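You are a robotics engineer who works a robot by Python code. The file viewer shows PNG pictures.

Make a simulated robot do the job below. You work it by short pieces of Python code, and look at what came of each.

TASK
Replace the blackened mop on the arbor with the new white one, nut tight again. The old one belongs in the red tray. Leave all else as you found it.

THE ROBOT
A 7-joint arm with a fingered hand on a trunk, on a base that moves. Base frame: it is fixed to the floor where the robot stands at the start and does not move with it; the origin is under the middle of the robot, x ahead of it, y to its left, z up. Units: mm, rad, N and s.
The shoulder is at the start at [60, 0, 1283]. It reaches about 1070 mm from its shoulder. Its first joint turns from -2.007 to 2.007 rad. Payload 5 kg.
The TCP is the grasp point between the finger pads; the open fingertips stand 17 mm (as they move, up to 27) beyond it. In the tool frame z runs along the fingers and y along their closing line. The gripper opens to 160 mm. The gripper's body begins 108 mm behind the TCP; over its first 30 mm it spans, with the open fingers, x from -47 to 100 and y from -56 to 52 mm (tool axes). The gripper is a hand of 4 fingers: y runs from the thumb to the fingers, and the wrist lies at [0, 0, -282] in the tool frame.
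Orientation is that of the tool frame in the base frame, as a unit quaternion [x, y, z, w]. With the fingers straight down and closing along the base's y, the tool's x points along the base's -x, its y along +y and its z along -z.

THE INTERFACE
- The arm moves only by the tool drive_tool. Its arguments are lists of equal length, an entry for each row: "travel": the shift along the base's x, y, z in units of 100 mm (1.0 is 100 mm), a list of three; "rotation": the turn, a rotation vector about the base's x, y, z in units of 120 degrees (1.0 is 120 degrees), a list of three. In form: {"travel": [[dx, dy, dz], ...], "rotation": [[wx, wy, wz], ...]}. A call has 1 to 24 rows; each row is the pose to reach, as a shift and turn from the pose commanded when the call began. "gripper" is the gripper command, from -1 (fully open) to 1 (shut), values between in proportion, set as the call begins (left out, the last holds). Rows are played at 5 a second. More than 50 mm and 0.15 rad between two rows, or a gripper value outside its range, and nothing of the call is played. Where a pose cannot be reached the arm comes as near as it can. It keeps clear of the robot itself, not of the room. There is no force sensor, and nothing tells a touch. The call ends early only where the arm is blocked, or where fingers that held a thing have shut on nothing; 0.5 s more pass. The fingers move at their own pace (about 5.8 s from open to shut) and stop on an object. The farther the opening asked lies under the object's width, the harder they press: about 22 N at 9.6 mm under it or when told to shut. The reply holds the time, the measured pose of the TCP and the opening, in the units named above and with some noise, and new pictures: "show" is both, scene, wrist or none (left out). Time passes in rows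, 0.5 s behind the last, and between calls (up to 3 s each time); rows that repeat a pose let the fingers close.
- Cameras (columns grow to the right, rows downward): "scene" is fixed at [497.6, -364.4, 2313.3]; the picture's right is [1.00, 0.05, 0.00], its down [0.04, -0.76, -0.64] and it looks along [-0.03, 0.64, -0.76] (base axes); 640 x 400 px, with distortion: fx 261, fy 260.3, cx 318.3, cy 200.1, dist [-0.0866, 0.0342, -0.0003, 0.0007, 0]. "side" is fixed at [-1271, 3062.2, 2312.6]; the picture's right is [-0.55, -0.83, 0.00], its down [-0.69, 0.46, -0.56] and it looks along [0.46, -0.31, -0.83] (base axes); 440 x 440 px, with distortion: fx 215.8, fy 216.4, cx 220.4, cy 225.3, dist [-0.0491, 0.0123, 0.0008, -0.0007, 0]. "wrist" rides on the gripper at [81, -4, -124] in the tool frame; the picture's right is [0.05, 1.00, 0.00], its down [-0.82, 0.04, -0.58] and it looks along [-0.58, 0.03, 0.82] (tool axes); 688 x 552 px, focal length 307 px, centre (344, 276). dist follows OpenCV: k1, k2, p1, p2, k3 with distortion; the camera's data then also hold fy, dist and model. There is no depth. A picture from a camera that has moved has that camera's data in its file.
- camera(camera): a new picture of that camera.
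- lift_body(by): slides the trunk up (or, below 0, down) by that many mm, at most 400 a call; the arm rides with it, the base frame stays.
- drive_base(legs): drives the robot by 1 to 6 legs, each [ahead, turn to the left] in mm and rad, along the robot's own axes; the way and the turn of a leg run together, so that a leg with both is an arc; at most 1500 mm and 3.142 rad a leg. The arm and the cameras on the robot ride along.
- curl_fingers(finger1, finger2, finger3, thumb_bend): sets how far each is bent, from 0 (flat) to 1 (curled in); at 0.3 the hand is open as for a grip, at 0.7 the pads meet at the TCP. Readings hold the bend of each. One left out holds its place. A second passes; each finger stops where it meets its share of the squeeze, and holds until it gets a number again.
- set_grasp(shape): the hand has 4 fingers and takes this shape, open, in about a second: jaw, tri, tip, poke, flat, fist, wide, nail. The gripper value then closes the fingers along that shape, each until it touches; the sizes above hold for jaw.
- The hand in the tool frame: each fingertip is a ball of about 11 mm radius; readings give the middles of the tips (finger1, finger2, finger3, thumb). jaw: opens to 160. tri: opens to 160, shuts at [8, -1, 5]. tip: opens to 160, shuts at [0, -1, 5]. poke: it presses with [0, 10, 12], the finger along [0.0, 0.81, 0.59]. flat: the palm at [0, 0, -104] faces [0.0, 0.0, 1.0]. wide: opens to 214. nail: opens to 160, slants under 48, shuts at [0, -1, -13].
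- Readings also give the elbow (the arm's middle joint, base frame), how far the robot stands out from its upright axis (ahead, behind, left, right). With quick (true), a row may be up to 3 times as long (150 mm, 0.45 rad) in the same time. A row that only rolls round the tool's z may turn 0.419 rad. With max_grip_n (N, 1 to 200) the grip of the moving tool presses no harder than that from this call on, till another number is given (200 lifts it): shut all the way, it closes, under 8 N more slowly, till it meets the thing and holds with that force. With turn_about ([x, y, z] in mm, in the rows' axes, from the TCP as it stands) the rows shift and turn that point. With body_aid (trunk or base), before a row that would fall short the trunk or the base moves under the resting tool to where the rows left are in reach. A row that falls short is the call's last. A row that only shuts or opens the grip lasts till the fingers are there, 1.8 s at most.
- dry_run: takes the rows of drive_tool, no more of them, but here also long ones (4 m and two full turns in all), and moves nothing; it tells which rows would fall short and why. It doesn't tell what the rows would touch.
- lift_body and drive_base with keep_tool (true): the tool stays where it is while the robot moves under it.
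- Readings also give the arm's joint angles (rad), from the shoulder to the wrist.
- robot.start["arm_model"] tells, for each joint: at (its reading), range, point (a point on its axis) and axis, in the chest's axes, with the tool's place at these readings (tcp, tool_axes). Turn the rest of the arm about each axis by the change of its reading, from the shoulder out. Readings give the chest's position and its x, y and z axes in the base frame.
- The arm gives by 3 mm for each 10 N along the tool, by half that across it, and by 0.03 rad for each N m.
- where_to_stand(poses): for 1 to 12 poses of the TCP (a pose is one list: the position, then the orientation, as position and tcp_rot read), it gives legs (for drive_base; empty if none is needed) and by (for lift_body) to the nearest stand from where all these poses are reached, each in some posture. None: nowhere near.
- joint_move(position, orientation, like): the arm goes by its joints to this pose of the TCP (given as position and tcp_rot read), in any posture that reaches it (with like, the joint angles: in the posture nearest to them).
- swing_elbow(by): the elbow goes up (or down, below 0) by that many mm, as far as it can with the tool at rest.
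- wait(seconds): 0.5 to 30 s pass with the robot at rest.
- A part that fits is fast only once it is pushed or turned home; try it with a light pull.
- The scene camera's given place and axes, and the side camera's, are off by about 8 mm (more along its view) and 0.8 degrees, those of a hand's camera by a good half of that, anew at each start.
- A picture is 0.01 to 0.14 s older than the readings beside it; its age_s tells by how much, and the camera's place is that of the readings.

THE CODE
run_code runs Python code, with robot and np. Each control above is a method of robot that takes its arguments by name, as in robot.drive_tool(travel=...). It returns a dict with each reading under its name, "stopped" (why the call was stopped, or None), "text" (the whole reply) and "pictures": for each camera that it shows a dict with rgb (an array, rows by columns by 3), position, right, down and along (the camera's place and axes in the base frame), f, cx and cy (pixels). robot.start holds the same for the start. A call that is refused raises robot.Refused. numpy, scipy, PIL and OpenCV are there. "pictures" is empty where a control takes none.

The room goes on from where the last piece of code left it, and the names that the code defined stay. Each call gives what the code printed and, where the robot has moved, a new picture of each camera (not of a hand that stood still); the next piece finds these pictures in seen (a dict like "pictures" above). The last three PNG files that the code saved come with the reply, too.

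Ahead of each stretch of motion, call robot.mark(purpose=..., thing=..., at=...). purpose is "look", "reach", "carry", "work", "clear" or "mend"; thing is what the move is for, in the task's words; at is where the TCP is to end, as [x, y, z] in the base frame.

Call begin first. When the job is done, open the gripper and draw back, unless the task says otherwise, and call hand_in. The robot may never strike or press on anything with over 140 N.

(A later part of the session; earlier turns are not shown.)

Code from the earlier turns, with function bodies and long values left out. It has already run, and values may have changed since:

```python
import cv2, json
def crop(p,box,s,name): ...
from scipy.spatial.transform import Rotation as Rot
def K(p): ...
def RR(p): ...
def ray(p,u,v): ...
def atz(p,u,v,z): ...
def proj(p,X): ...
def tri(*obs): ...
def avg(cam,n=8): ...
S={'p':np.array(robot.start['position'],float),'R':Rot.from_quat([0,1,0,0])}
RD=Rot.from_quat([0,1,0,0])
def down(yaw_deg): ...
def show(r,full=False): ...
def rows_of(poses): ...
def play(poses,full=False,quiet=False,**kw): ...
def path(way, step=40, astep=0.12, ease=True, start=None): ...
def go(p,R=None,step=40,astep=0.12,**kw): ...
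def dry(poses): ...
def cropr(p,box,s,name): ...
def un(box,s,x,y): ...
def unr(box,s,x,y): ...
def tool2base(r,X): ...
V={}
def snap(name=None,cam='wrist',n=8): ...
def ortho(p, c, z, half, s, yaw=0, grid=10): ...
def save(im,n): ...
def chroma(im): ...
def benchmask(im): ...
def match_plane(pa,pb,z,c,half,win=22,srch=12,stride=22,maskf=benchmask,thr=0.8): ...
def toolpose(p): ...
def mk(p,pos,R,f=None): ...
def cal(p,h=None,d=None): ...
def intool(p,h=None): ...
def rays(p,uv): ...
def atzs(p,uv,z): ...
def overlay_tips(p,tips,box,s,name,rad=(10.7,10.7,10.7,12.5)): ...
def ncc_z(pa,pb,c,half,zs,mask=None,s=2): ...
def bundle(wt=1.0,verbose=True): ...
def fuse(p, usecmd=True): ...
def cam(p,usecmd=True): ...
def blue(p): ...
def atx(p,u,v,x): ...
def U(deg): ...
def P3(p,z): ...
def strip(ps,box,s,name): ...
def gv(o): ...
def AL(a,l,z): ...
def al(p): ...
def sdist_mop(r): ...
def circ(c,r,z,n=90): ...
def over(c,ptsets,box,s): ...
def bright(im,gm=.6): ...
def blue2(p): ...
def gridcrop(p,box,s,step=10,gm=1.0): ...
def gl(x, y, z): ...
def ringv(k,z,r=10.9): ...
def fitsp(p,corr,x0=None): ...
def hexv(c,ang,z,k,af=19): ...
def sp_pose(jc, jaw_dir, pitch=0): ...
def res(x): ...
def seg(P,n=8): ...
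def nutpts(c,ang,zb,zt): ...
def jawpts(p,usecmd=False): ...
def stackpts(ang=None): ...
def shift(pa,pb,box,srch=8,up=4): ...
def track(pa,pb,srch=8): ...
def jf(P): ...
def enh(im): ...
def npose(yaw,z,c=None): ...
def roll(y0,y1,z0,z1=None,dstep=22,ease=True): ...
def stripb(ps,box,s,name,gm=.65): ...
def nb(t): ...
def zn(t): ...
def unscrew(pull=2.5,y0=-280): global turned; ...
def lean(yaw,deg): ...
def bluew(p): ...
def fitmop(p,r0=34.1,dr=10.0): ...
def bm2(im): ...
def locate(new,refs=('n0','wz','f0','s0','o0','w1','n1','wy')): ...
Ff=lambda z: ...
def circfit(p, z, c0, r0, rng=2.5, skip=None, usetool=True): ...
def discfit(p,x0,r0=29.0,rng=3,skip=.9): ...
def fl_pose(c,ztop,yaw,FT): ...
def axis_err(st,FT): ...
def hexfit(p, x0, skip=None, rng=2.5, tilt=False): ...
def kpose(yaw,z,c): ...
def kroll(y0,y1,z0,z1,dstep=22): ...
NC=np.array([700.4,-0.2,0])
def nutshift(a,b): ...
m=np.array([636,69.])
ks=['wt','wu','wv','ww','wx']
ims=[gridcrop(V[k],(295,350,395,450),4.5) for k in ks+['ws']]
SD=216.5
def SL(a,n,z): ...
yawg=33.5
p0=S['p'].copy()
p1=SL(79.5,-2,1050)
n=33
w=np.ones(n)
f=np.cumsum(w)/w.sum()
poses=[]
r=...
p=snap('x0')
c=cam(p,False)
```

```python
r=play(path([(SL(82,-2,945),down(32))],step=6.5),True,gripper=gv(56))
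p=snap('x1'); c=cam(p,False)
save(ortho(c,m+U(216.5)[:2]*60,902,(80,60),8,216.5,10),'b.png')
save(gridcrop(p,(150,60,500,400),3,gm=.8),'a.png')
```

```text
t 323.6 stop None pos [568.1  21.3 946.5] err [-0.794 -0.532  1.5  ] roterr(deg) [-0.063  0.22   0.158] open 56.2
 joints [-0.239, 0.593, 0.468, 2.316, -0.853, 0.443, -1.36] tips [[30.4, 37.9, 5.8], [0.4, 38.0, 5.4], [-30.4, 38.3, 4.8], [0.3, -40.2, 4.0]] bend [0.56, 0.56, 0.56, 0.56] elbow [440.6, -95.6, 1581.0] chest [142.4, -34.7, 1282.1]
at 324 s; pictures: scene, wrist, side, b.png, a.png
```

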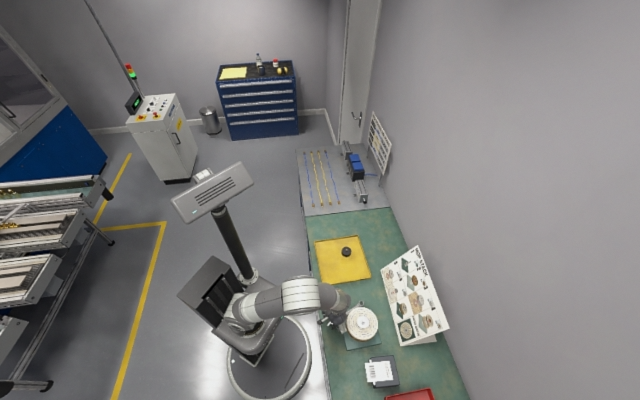

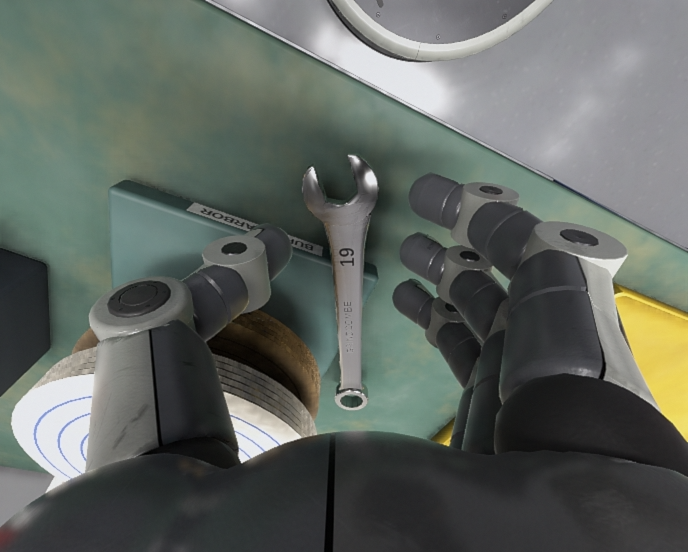

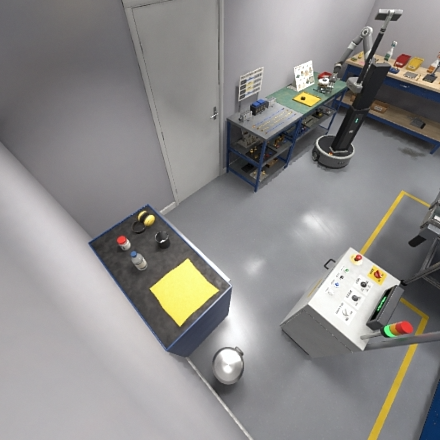

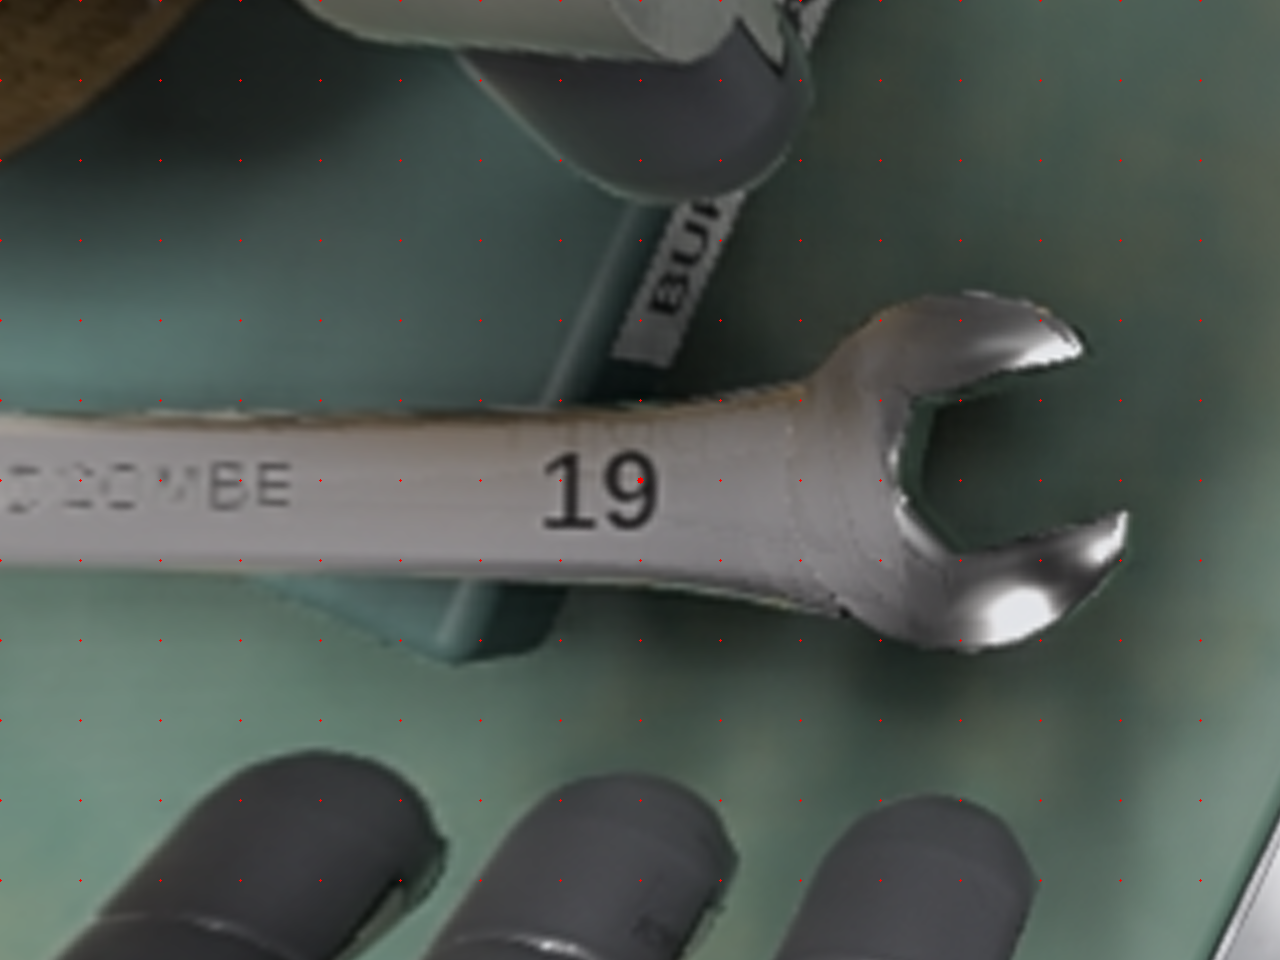

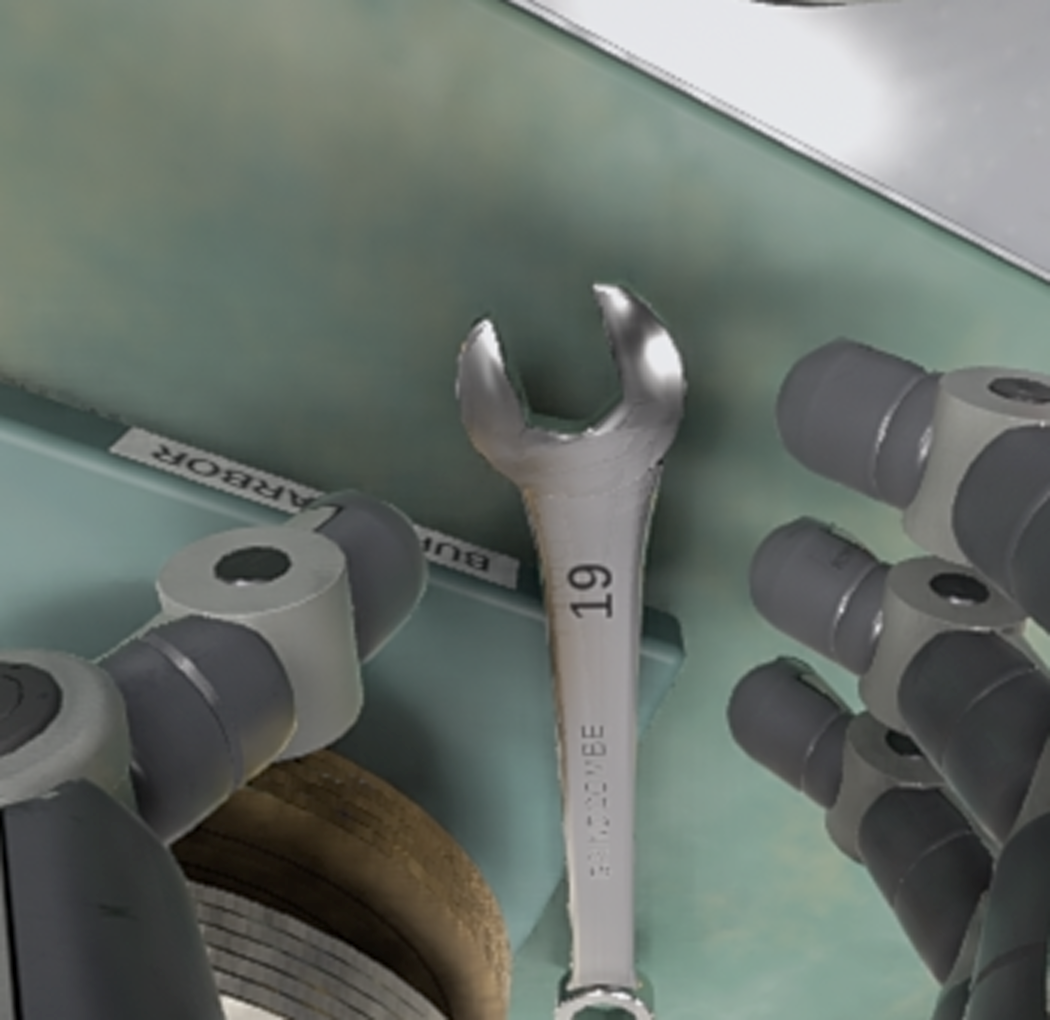

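```python
def loc(X): d=np.array(X)-P3(m,0); return np.round([d@U(SD),d@U(SD+90),d[2]],1)
C={k:cam(V[k],False) for k in('wy','x0','x1')}
def o2px(k,u,v): 
    X=SL(60+(u-640)/8,(480-v)/8,902); return (C[k],*proj(C[k],X)[0])
F={'9':{'wy':(674,477),'x0':(641,474),'x1':(630,476)},
   '1':{'wy':(615,522),'x0':(582,521),'x1':(570,524)},
   'E':{'wy':(326,484),'x0':(291,482),'x1':(273,484)},
   'tipA':{'wy':(1110,356),'x0':(1093,346),'x1':(1084,348)},
   'tipB':{'wy':(1162,515),'x0':(1131,510),'x1':(1126,512)},
   'corner':{'wy':(428,652),'x0':(448,640),'x1':(447,640)}}
for n_,f_ in F.items():
    X,e=tri(*[o2px(k,*f_[k]) for k in f_]); X2,e2=tri(*[o2px(k,*f_[k]) for k in('x0','x1')])
    print(n_,loc(X),e,'| 2 views',loc(X2),e2)
print(loc(fuse(V['x1'],False)[0]),loc(toolpose(V['x1'])[0]))
ims=[ortho(cam(V[k],False),SL(-95,0,0),908,(35,30),6,216.5,10) for k in('wy','kc','x0','x1')]
save(np.vstack([np.hstack(ims[:2]),np.hstack(ims[2:])]),'a.png')
```

```text
9 [ 62.2   0.1 907.7] [np.float64(0.8), np.float64(0.5), np.float64(0.2)] | 2 views [ 62.2   0.5 907.9] [np.float64(0.2), np.float64(0.2)]
1 [ 55.   -5.6 907.8] [np.float64(0.6), np.float64(0.5), np.float64(0.1)] | 2 views [ 55.1  -5.3 908.1] [np.float64(0.2), np.float64(0.2)]
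E [ 19.5  -0.8 908.1] [np.float64(0.7), np.float64(0.5), np.float64(0.3)] | 2 views [ 19.9  -0.5 908.8] [np.float64(0.2), np.float64(0.2)]
tipA [116.9  15.8 905.5] [np.float64(1.0), np.float64(0.8), np.float64(0.5)] | 2 views [117.7  15.9 909.7] [np.float64(0.3), np.float64(0.3)]
tipB [122.2  -4.3 907.5] [np.float64(0.9), np.float64(0.6), np.float64(0.3)] | 2 views [122.2  -3.9 908.1] [np.float64(0.1), np.float64(0.1)]
corner [ 34.2 -20.5 898.9] [np.float64(0.6), np.float64(0.5), np.float64(0.5)] | 2 views [ 36.2 -20.  902.5] [np.float64(0.0), np.float64(0.0)]
[ 82.7  -2.2 946.4] [ 82.5  -2.3 946.4]
at 324 s; pictures: a.png
```

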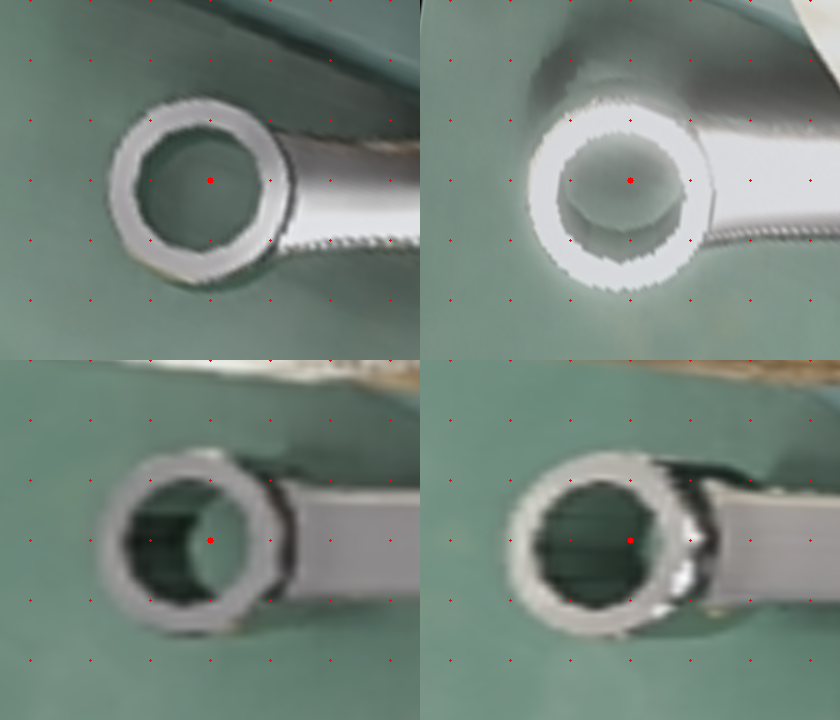

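```python
robot.mark(purpose='reach',thing='spanner',at=SL(78.3,-0.5,907.5).tolist())
r=play(path([(SL(78.3,-0.5,907.5),down(33.5))],step=9),True)
if not r['stopped']:
    r=play([(S['p'],S['R'])],True,gripper=1,max_grip_n=15)
p=snap('x2'); c=cam(p,False)
save(ortho(c,m+U(216.5)[:2]*60,905,(80,60),8,216.5,10),'b.png')
print(loc(toolpose(p)[0]))
```

```text
t 325.1 stop None pos [572.2  23.6 907.6] err [-0.561  0.773  0.1  ] roterr(deg) [-0.077 -0.143 -0.145] open 56.2
 joints [-0.346, 0.684, 0.351, 2.288, -0.934, 0.34, -1.25] tips [[30.4, 37.9, 5.8], [0.4, 38.0, 5.4], [-30.4, 38.3, 4.8], [0.3, -40.2, 4.0]] bend [0.56, 0.56, 0.56, 0.56] elbow [465.8, -75.7, 1556.3] chest [142.5, -34.5, 1282.1]
t 327.6 stop None pos [570.6  23.8 908. ] err [-2.161  0.973  0.5  ] roterr(deg) [-0.077 -0.143  0.217] open 26.5
 joints [-0.347, 0.684, 0.349, 2.288, -0.935, 0.34, -1.251] tips [[30.2, 24.1, 5.5], [-0.2, 19.7, 6.7], [-30.1, 17.9, 6.1], [0.3, -26.0, 3.1]] bend [0.63, 0.65, 0.66, 0.62] elbow [465.8, -75.7, 1556.3] chest [142.3, -34.5, 1282.1]
[ 80.2  -1.9 907.5]
at 328 s; pictures: scene, wrist, side, b.png
```

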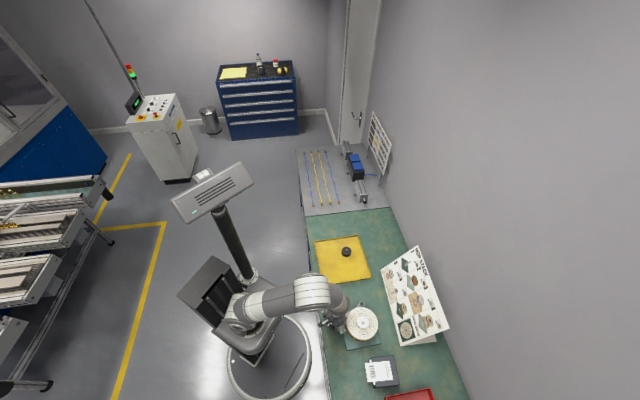

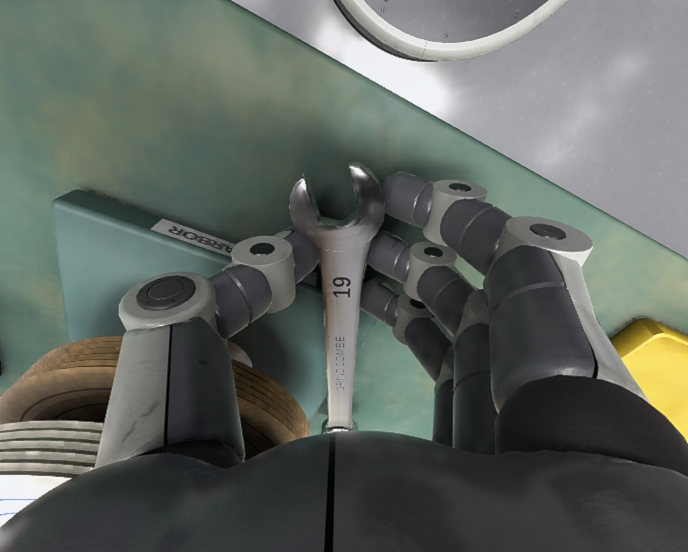

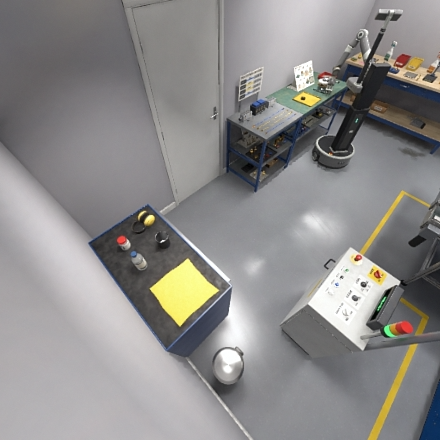

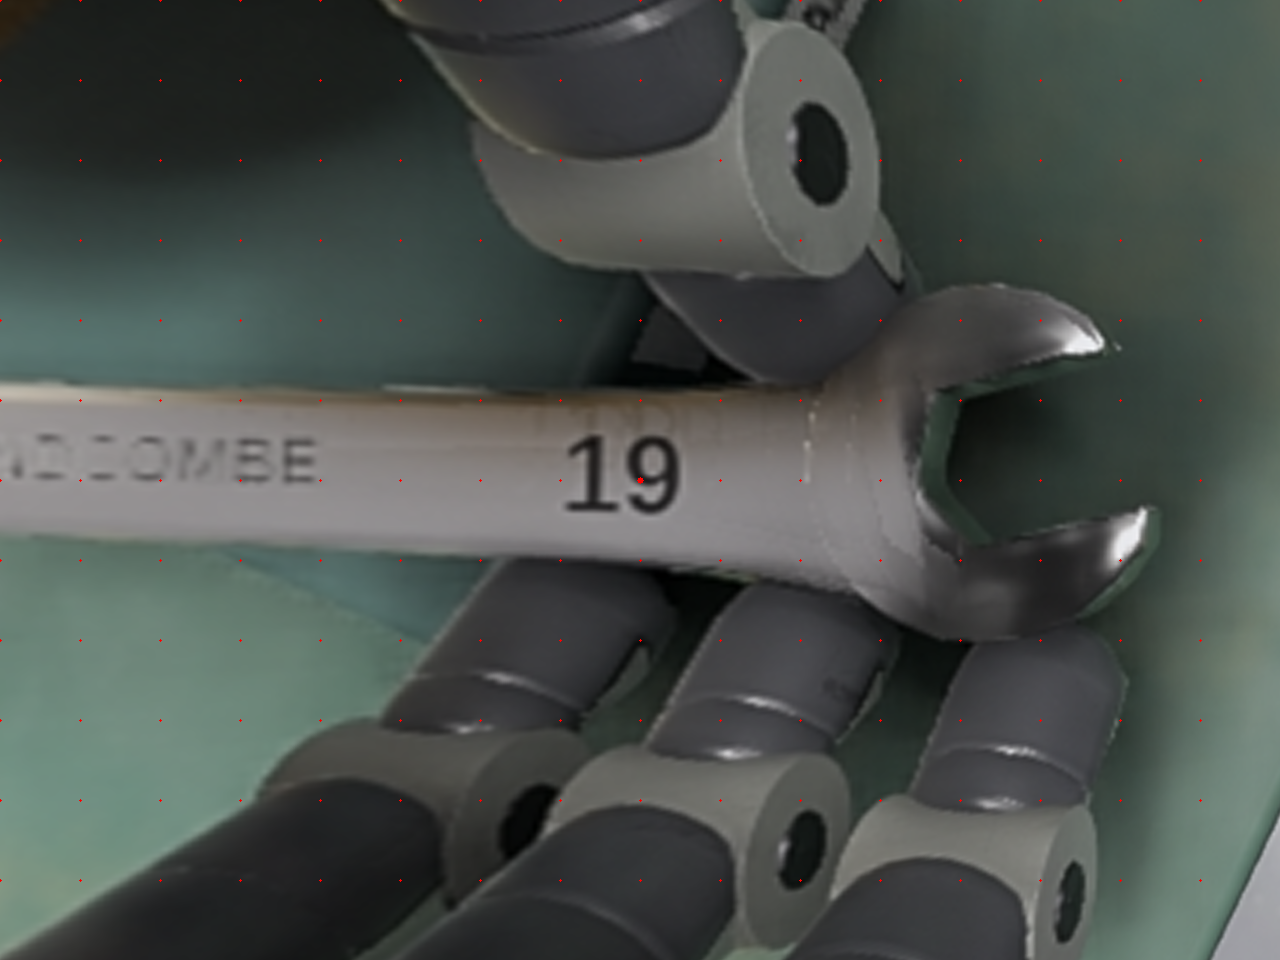

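```python
robot.mark(purpose='carry',thing='spanner',at=[548,306,905])
r=play([(SL(79,-1,910.5),S['R']),(SL(79.5,-1.5,916),S['R']),(SL(80,-2,922),S['R']),(SL(80,-3,925),S['R'])],True)
p=snap('x3'); strip([V['x2'],V['x3']],(240,140,480,450),2.6,'a.png')
print(shift(V['x2'],V['x3'],(330,272,356,302),10),shift(V['x2'],V['x3'],(332,335,348,392),10),shift(V['x2'],V['x3'],(290,160,385,228),10))
```

```text
t 328.9 stop None pos [569.7  24.7 925.5] err [-0.207  0.874  0.5  ] roterr(deg) [-0.11  -0.033 -0.036] open 25.2
 joints [-0.3, 0.641, 0.403, 2.304, -0.906, 0.386, -1.3] tips [[30.1, 22.8, 6.5], [0.4, 19.5, 6.4], [-29.8, 16.6, 6.1], [0.3, -26.0, 3.1]] bend [0.64, 0.66, 0.67, 0.63] elbow [454.4, -83.8, 1570.1] chest [142.5, -34.5, 1282.1]
(array([-2.25, -2.5 ]), 0.75) (array([-3.  , -9.75]), 0.34) (array([-2.  ,  4.75]), 0.31)
at 329 s; pictures: scene, wrist, side, a.png
```

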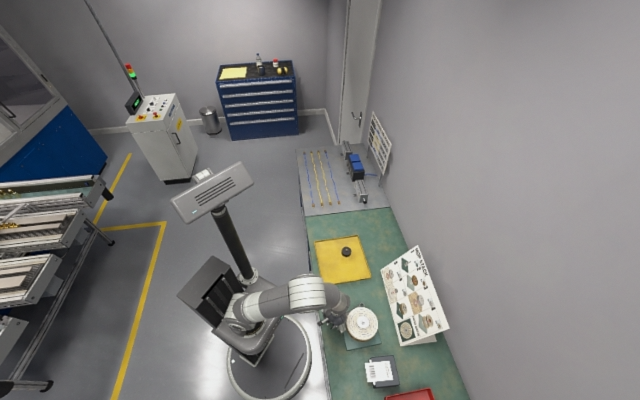

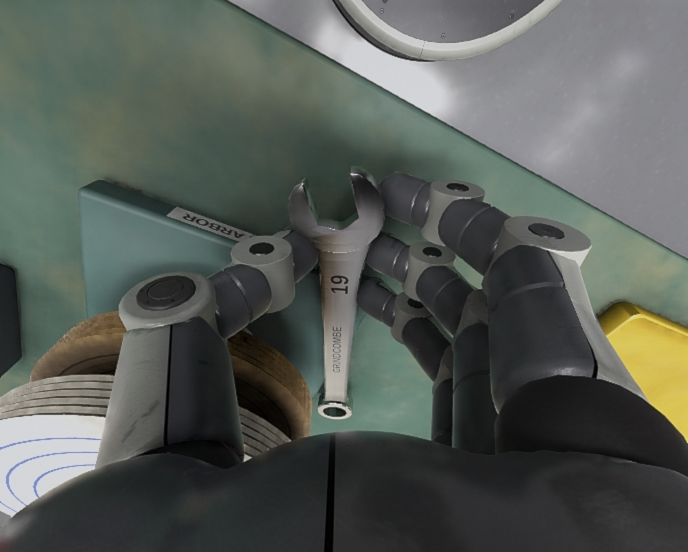

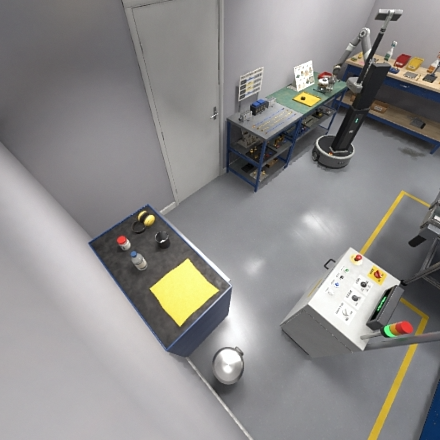

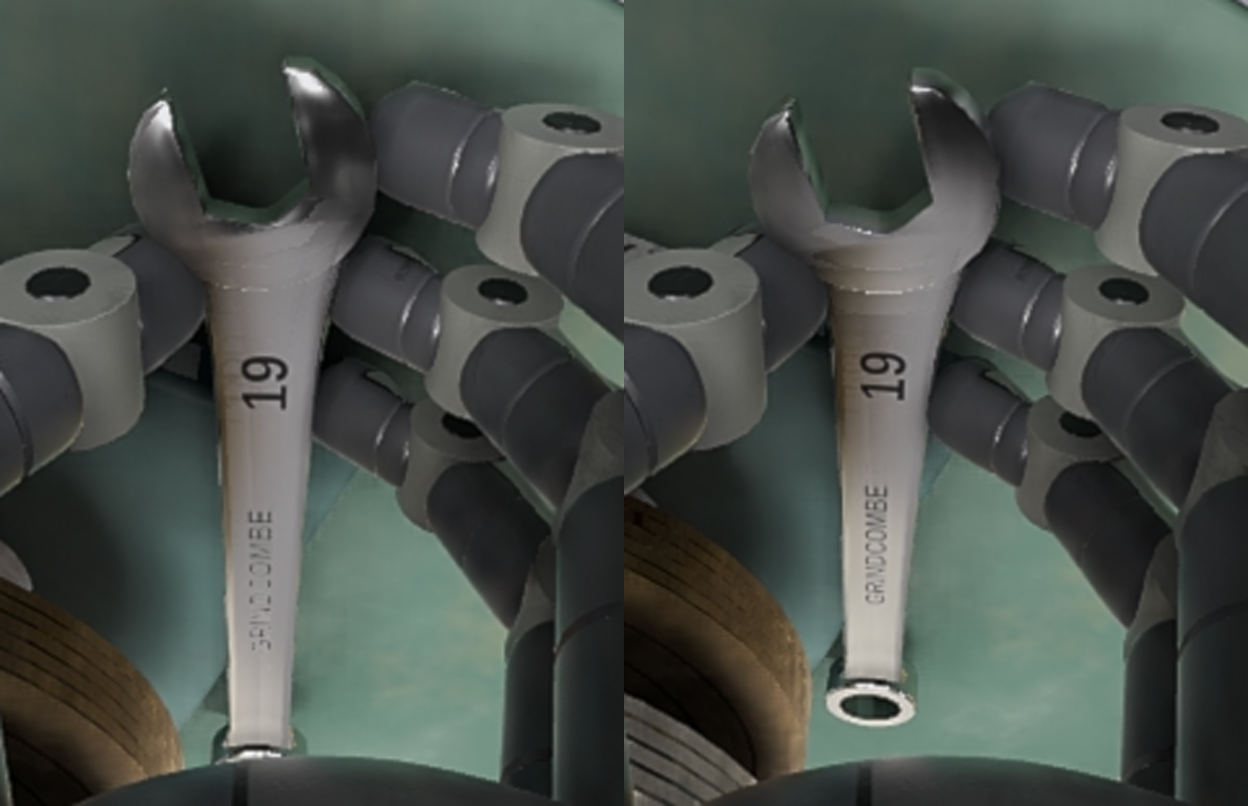

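```python
from scipy.optimize import least_squares
# model points on the spanner (local a, n, height over the handle's top) with pixel places in x2, x3
def px(u,v,i): return np.array([240+((u-624*i)+.5)/2.6-.5,140+(v+.5)/2.6-.5])
MP=np.array([[62.2,0.1,0],[19.5,-.8,0],[116.9,15.8,-1.5],[122.2,-4.3,-1.5],[-96.6,-1.5,2.5]])
obs3=np.array([px(879,363,1),px(877,491,1),px(790,108,1),px(912,86,1),px(871,705,1)])
obs2=np.array([px(259,369,0),px(260,517,0),px(164,98,0),px(287,66,0)])
def fit(p,obs,MP):
    c=cam(p,False)
    def T(x,P): return (Rot.from_euler('ZYX',x[3:],degrees=True)).apply(P-[79,0,-3.3])+x[:3]
    s=least_squares(lambda x:np.r_[(proj(c,T(x,MP))-obs).ravel(),x[5]*.1],np.r_[p['cmd'][0]-[0,0,3],np.degrees((p['cmd'][1]*RD.inv()).as_rotvec())[2]+183,0,0])
    print(np.round(s.x,1),loc(s.x[:3]),np.round(s.fun,1)); return lambda P:T(s.x,np.array(P,float))
T2=fit(V['x2'],obs2,MP[:4]); T3=fit(V['x3'],obs3,MP)
for a in(-110,-45,-25,0,49,79,109): print(a,loc(T3([a,8,-6.6])))
print(loc(T3([-110,0,-9])))
p=snap('sc10','scene',8)
save(cv2.resize(p['rgb'][270:370,300:400],None,fx=9,fy=9,interpolation=cv2.INTER_CUBIC),'a.png')
save(np.vstack([np.hstack([V[k]['rgb'][:440,100:600] for k in ks]) for ks in (['wl2','wm','wn'],['wo','wp','wq'])]),'b.png')
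for k in ['wi2','wj2','wk2','wl2','wm','wn']:
    rd=V[k]['read']; print(k,np.round(V[k]['cmd'][0]),rd['time_s'],rd['opening'],rd['fingertips'])
```

```text
[571.8  19.7 905.6 215.1   0.    2.3] [ 81.    1.5 905.6] [-0.4  0.3  0.3 -0.1  0.2 -0.  -0.1 -0.1  0.2]
[571.6  20.6 921.4 213.7  -7.8  -4. ] [ 80.5   0.6 921.4] [-0.7  0.2  0.1 -0.4 -0.1  0.1  0.5 -0.   0.3  0.2 -0.4]
-110 [-105.6   17.4  891.9]
-45 [-41.3  14.3 900.7]
-25 [-21.5  13.3 903.4]
0 [  3.3  12.1 906.8]
49 [ 51.8   9.8 913.5]
79 [ 81.4   8.3 917.6]
109 [111.1   6.9 921.6]
[-105.7    9.3  890.1]
wi2 [543. 341. 876.] 68.6 28.3 [[29.8, 125.2, -15.0], [-0.6, 24.3, -13.1], [-29.7, 123.8, -15.0], [0.0, -26.0, -15.5]]
wj2 [543. 341. 876.] 70.5 17.6 [[30.0, 113.9, -7.5], [-0.2, 16.7, -14.3], [-29.6, 113.5, -5.9], [0.0, -20.9, -15.7]]
wk2 [543. 341. 887.] 71.8 13.3 [[31.0, 115.5, -7.1], [0.1, 16.1, -11.9], [-29.5, 115.1, -7.2], [0.1, -19.8, -13.8]]
wl2 [543. 341. 892.] 72.9 10.5 [[29.6, 113.5, -5.1], [0.1, 16.1, -11.9], [-29.9, 104.1, -0.5], [-0.5, -18.6, -12.6]]
wm [560. 263. 903.] 75.0 10.0 [[30.6, 95.2, 4.0], [0.1, 16.1, -11.9], [-29.3, 95.1, 3.1], [-0.5, -18.6, -12.6]]
wn [561. 261. 900.] 77.7 29.8 [[29.1, 121.6, -11.6], [0.0, 26.1, -10.7], [-29.5, 123.4, -13.8], [-0.2, -27.7, -14.1]]
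at 329 s; pictures: a.png, b.png
```

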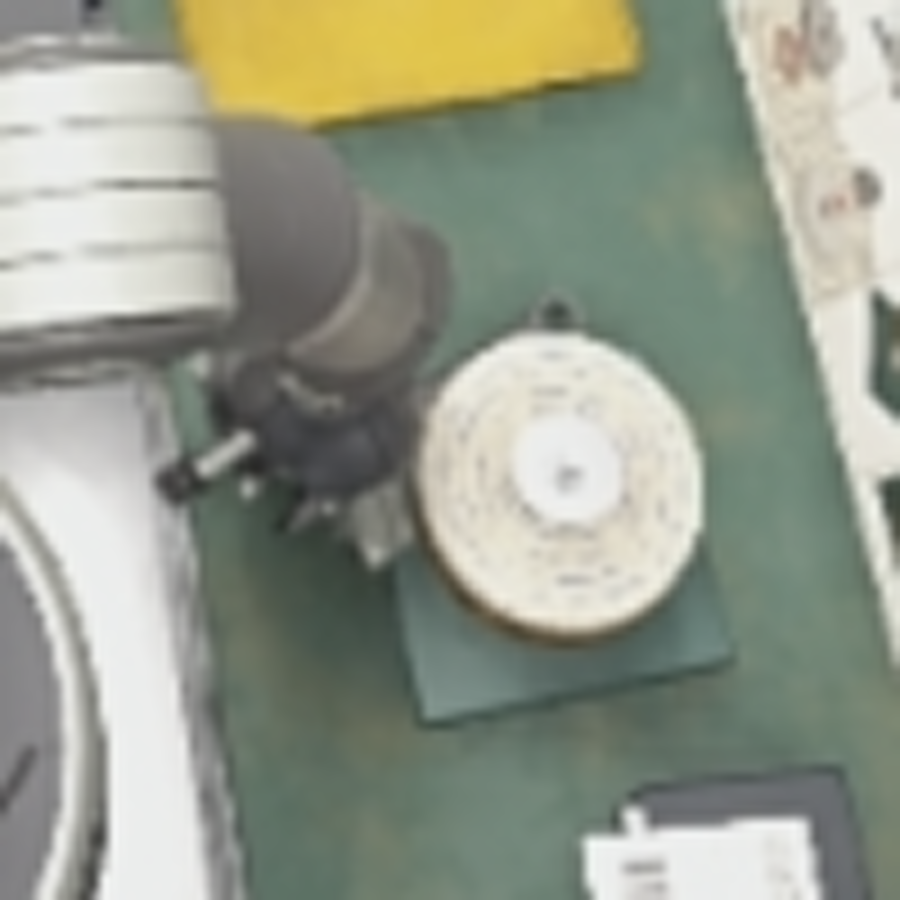

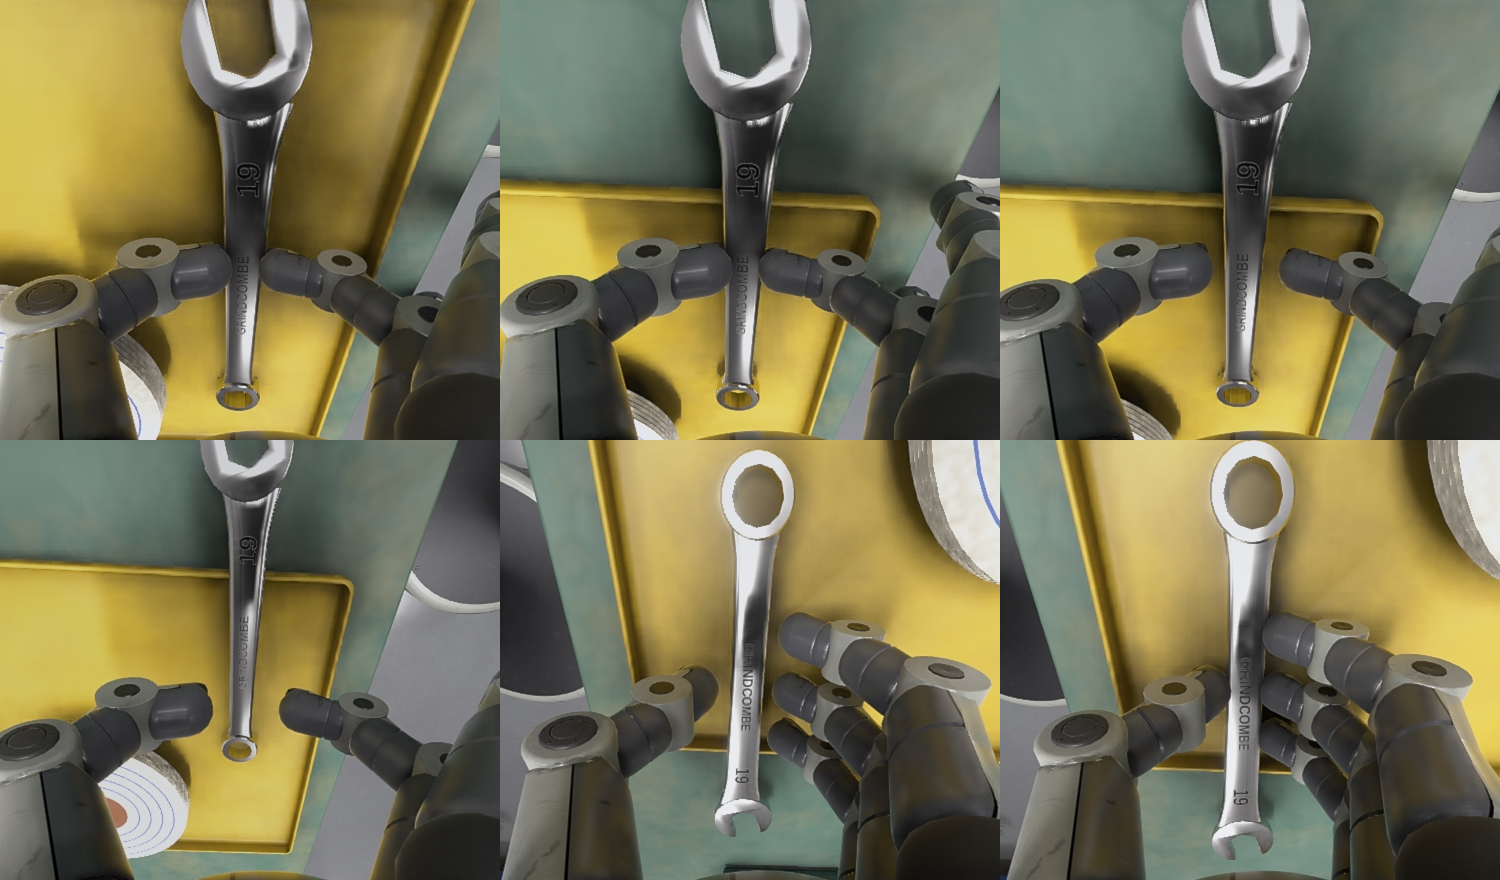

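```python
robot.mark(purpose='mend',thing='spanner',at=SL(81.5,-1,910).tolist())
R_=S['R']
r=play([(SL(83,-3,924),R_),(SL(89,-3,921),R_),(SL(95,-3,916),R_),(SL(98.5,-3,910.5),R_),(SL(98.5,-3,907.5),R_)],True)
if not r['stopped']: r=play([(S['p'],S['R'])],True,gripper=gv(42))
p=snap('x4'); c=cam(p,False)
save(ortho(c,m+U(216.5)[:2]*80,907.8,(80,60),8,216.5,10),'b.png')
print(loc(toolpose(p)[0]))
```

```text
t 330.4 stop None pos [554.1  12.6 906.3] err [-0.936 -0.222 -1.2  ] roterr(deg) [-0.11  -0.033 -0.036] open 12.3
 joints [-0.358, 0.661, 0.312, 2.342, -0.955, 0.288, -1.211] tips [[29.4, 13.5, 3.7], [0.6, 10.5, 4.1], [-29.7, 7.8, 4.9], [-0.1, -13.1, 0.0]] bend [0.7, 0.71, 0.71, 0.67] elbow [463.2, -74.7, 1564.0] chest [142.5, -34.6, 1282.1]
t 331.9 stop None pos [553.6  14.7 907.9] err [-1.436  1.878  0.4  ] roterr(deg) [ 0.066 -0.219 -0.145] open 41.8
 joints [-0.358, 0.66, 0.314, 2.344, -0.953, 0.288, -1.211] tips [[30.4, 31.5, 5.8], [-0.4, 30.2, 5.9], [-30.0, 32.0, 6.2], [-0.1, -33.4, 4.0]] bend [0.6, 0.6, 0.59, 0.6] elbow [463.2, -74.7, 1564.0] chest [142.4, -34.6, 1282.1]
[100.   -2.8 906.9]
at 332 s; pictures: scene, wrist, side, b.png
```

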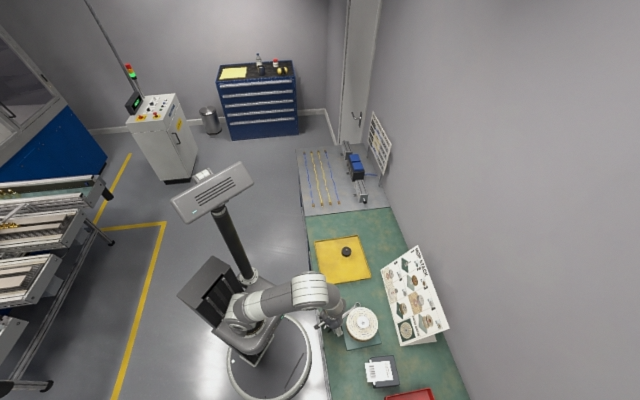

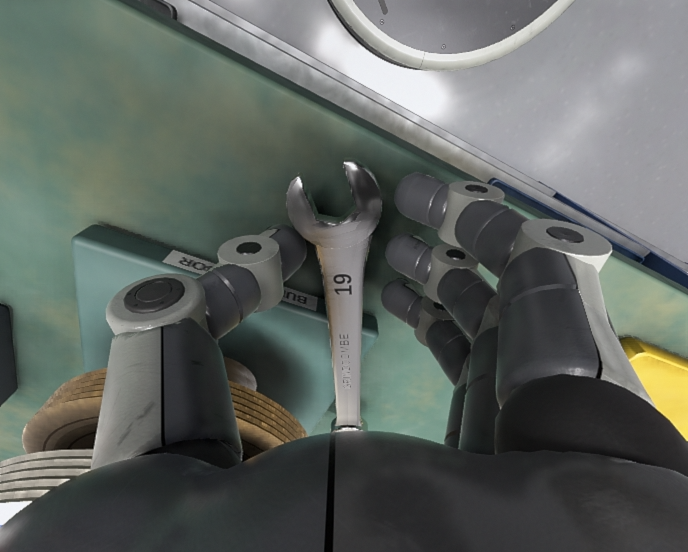

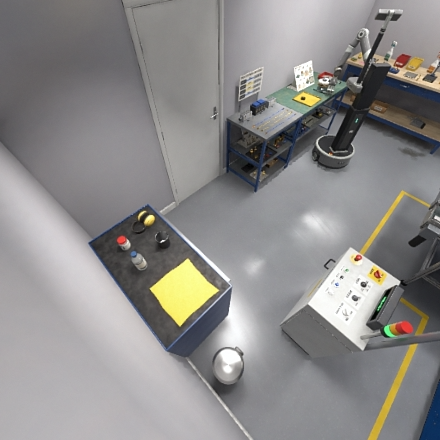

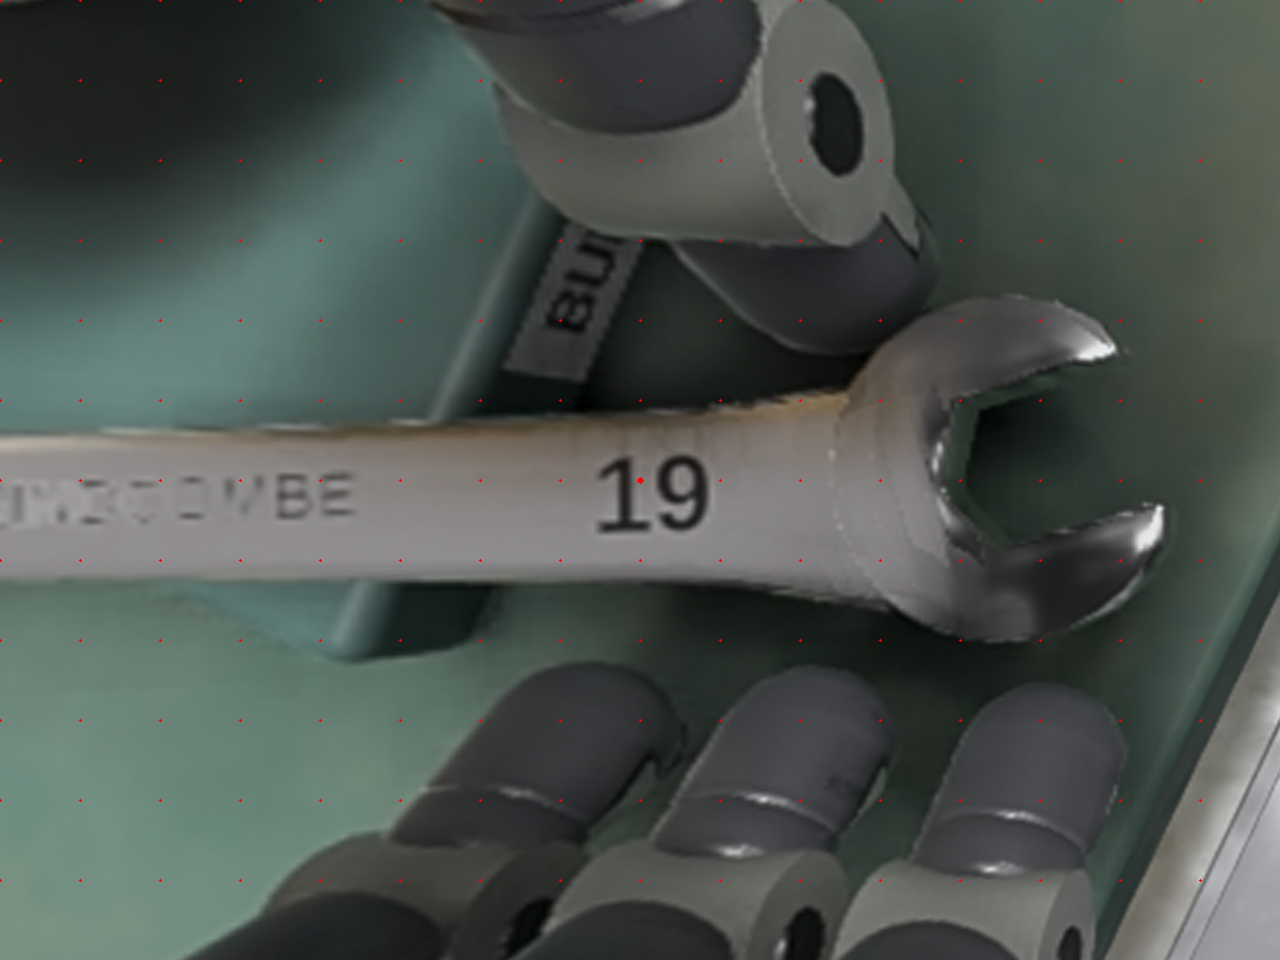

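```python
def ortho_tool(p,z,yaw,cx=0,half=(130,28),s=5):
    # view in tool coordinates, flipped so that it reads like a top view
    c=intool(p); F_=np.diag([1,-1,-1.]); q=dict(c)
    for k in('position','right','down','along'): q[k]=F_@np.array(c[k])
    return ortho(q,(cx,0),-z,half,s,yaw,10)
ims=[ortho_tool(V['wp'],22,180,-15),ortho_tool(V['wq'],1,180,-15),ortho_tool(V['wr'],1,180,-15),ortho_tool(V['x1'],39,0,-80),ortho_tool(V['x2'],0,0,-80),ortho_tool(V['x4'],0,0,-80)]
save(np.vstack(ims),'a.png')
for k in ['wp','wq','wr','x1','x2','x4']: print(k,np.round(toolpose(V[k])[0],1),np.round(fuse(V[k],False)[0],1),np.degrees((V[k]['cmd'][1]*RD.inv()).as_rotvec()))
```

```text
wp [553.  294.8 921.3] [552.6 295.1 921.1] [  0.    0.  -77.2]
wq [556.6 295.  902.4] [556.4 295.1 902. ] [  0.    0.  -77.5]
wr [556.8 294.8 926.5] [556.4 295.5 926.6] [  0.    0.  -77.5]
x1 [568.3  21.8 946.4] [568.2  21.5 946.4] [ 0.  0. 32.]
x2 [570.4  22.8 907.5] [570.5  23.3 907.7] [ 0.   0.  33.5]
x4 [553.9  11.7 906.9] [553.8  13.2 907.4] [ 0.   0.  33.5]
at 332 s; pictures: a.png
```

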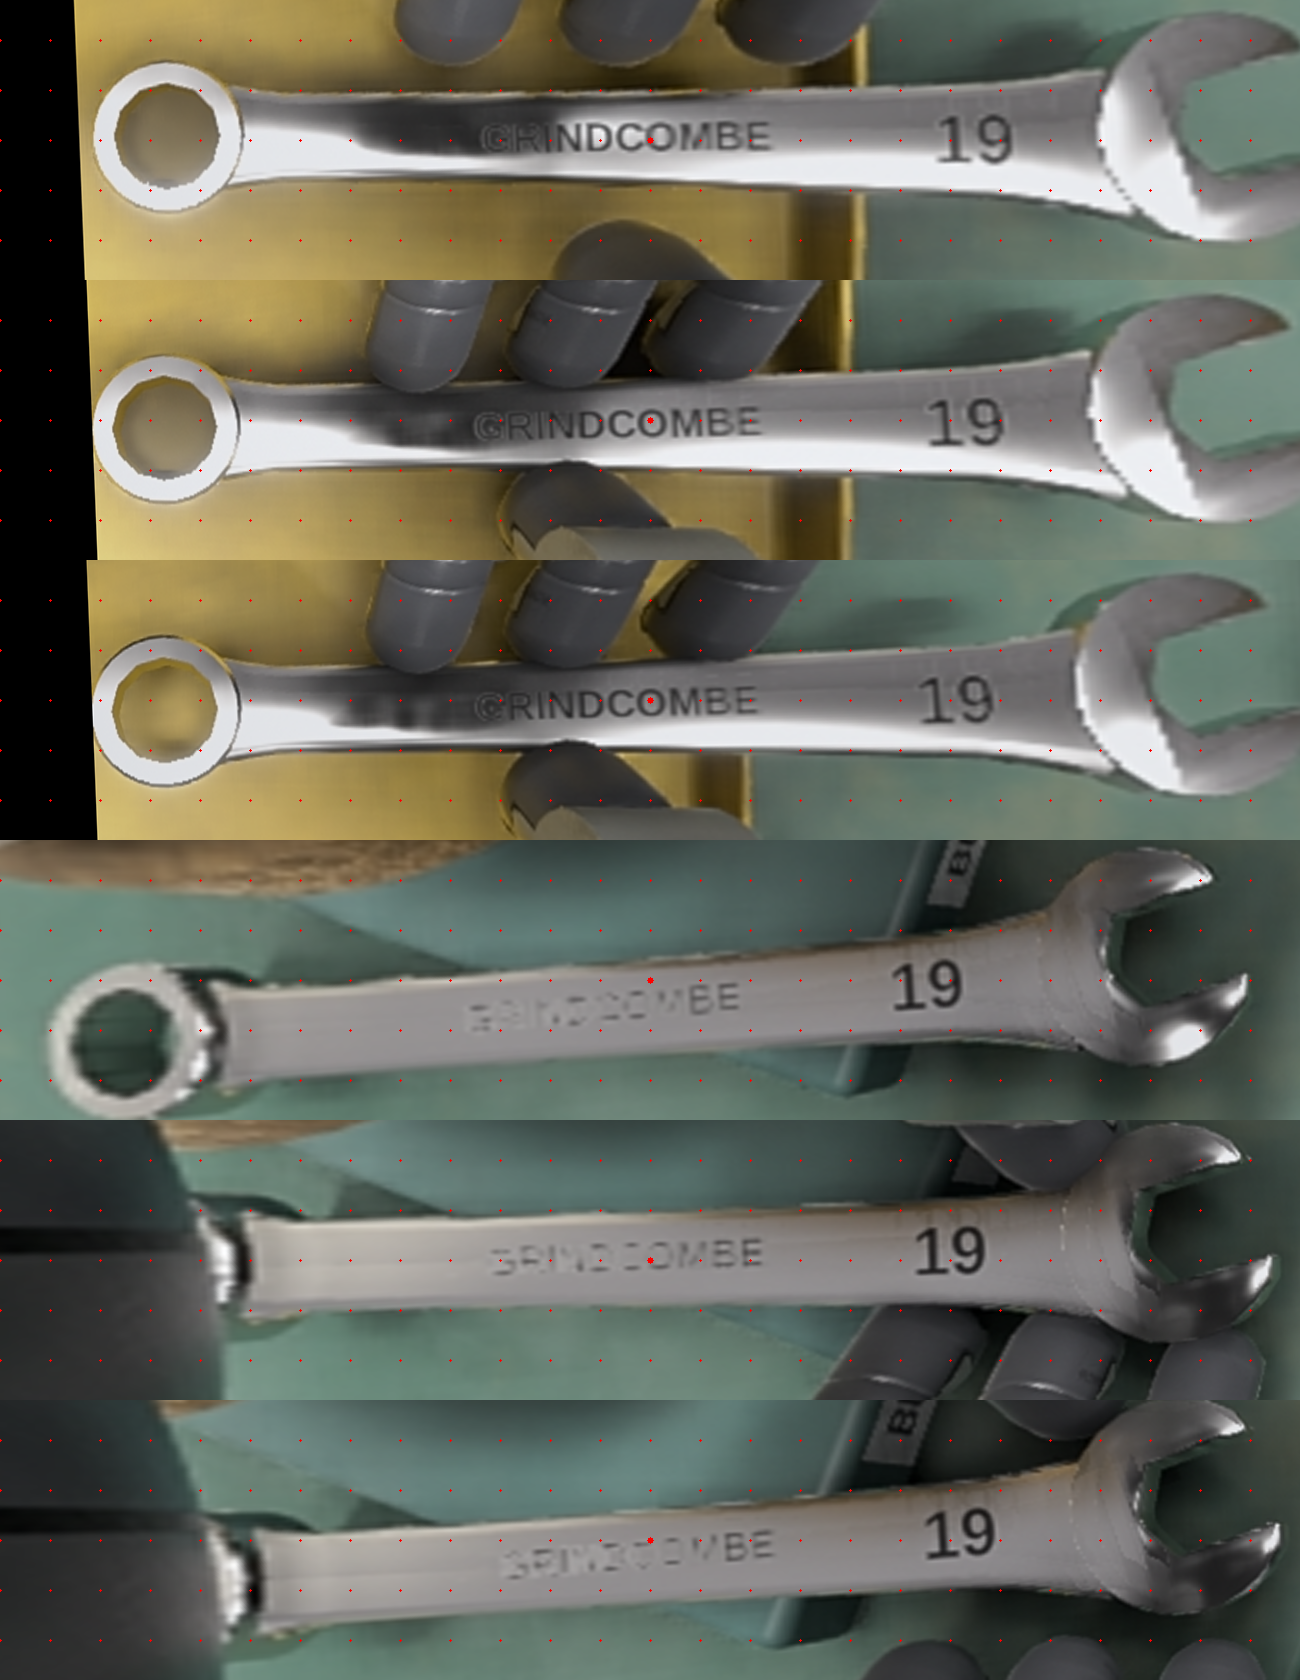

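```python
Rg=Rot.from_rotvec(U(31.5+90)*np.radians(4.5))*down(31.5)
print('tool z',Rg.apply([0,0,1]),'finger3 dz',Rg.apply([-30,0,0])[2])
assert Rg.apply([-30,0,0])[2]<0
robot.mark(purpose='reach',thing='spanner',at=SL(80,-1.5,910).tolist())
r=play(path([(SL(80,-1.5,910),Rg)],step=6),True)
if not r['stopped']: r=play([(S['p'],S['R'])],True,gripper=1,max_grip_n=22)
p=snap('x5')
save(np.vstack([ortho_tool(V['x5'],2,0,-50,(130,35))]),'a.png'); print(loc(toolpose(p)[0]))
```

```text
tool z [-0.067 -0.041 -0.997] finger3 dz -2.353772871835348
t 333.3 stop None pos [572.7  21.8 910.4] err [ 1.901 -0.82   0.4  ] roterr(deg) [ 0.206 -0.037 -0.041] open 42.1
 joints [-0.307, 0.71, 0.412, 2.231, -0.888, 0.496, -1.34] tips [[29.6, 32.5, 5.5], [-0.4, 30.2, 5.9], [-30.0, 32.0, 6.2], [-0.1, -33.4, 4.0]] bend [0.6, 0.6, 0.59, 0.6] elbow [475.2, -86.4, 1548.8] chest [142.5, -34.6, 1282.1]
t 335.2 stop None pos [572.4  21.8 910. ] err [ 1.601 -0.82   0.   ] roterr(deg) [ 0.206 -0.037 -0.041] open 20.6
 joints [-0.307, 0.71, 0.412, 2.231, -0.89, 0.496, -1.34] tips [[29.8, 20.4, 6.2], [0.0, 19.8, 6.1], [-29.6, 22.0, 5.6], [0.9, -19.8, 3.5]] bend [0.65, 0.65, 0.64, 0.66] elbow [476.9, -87.7, 1548.3] chest [142.5, -34.6, 1282.1]
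[ 81.   -0.7 910.4]
at 335 s; pictures: scene, wrist, side, a.png
```

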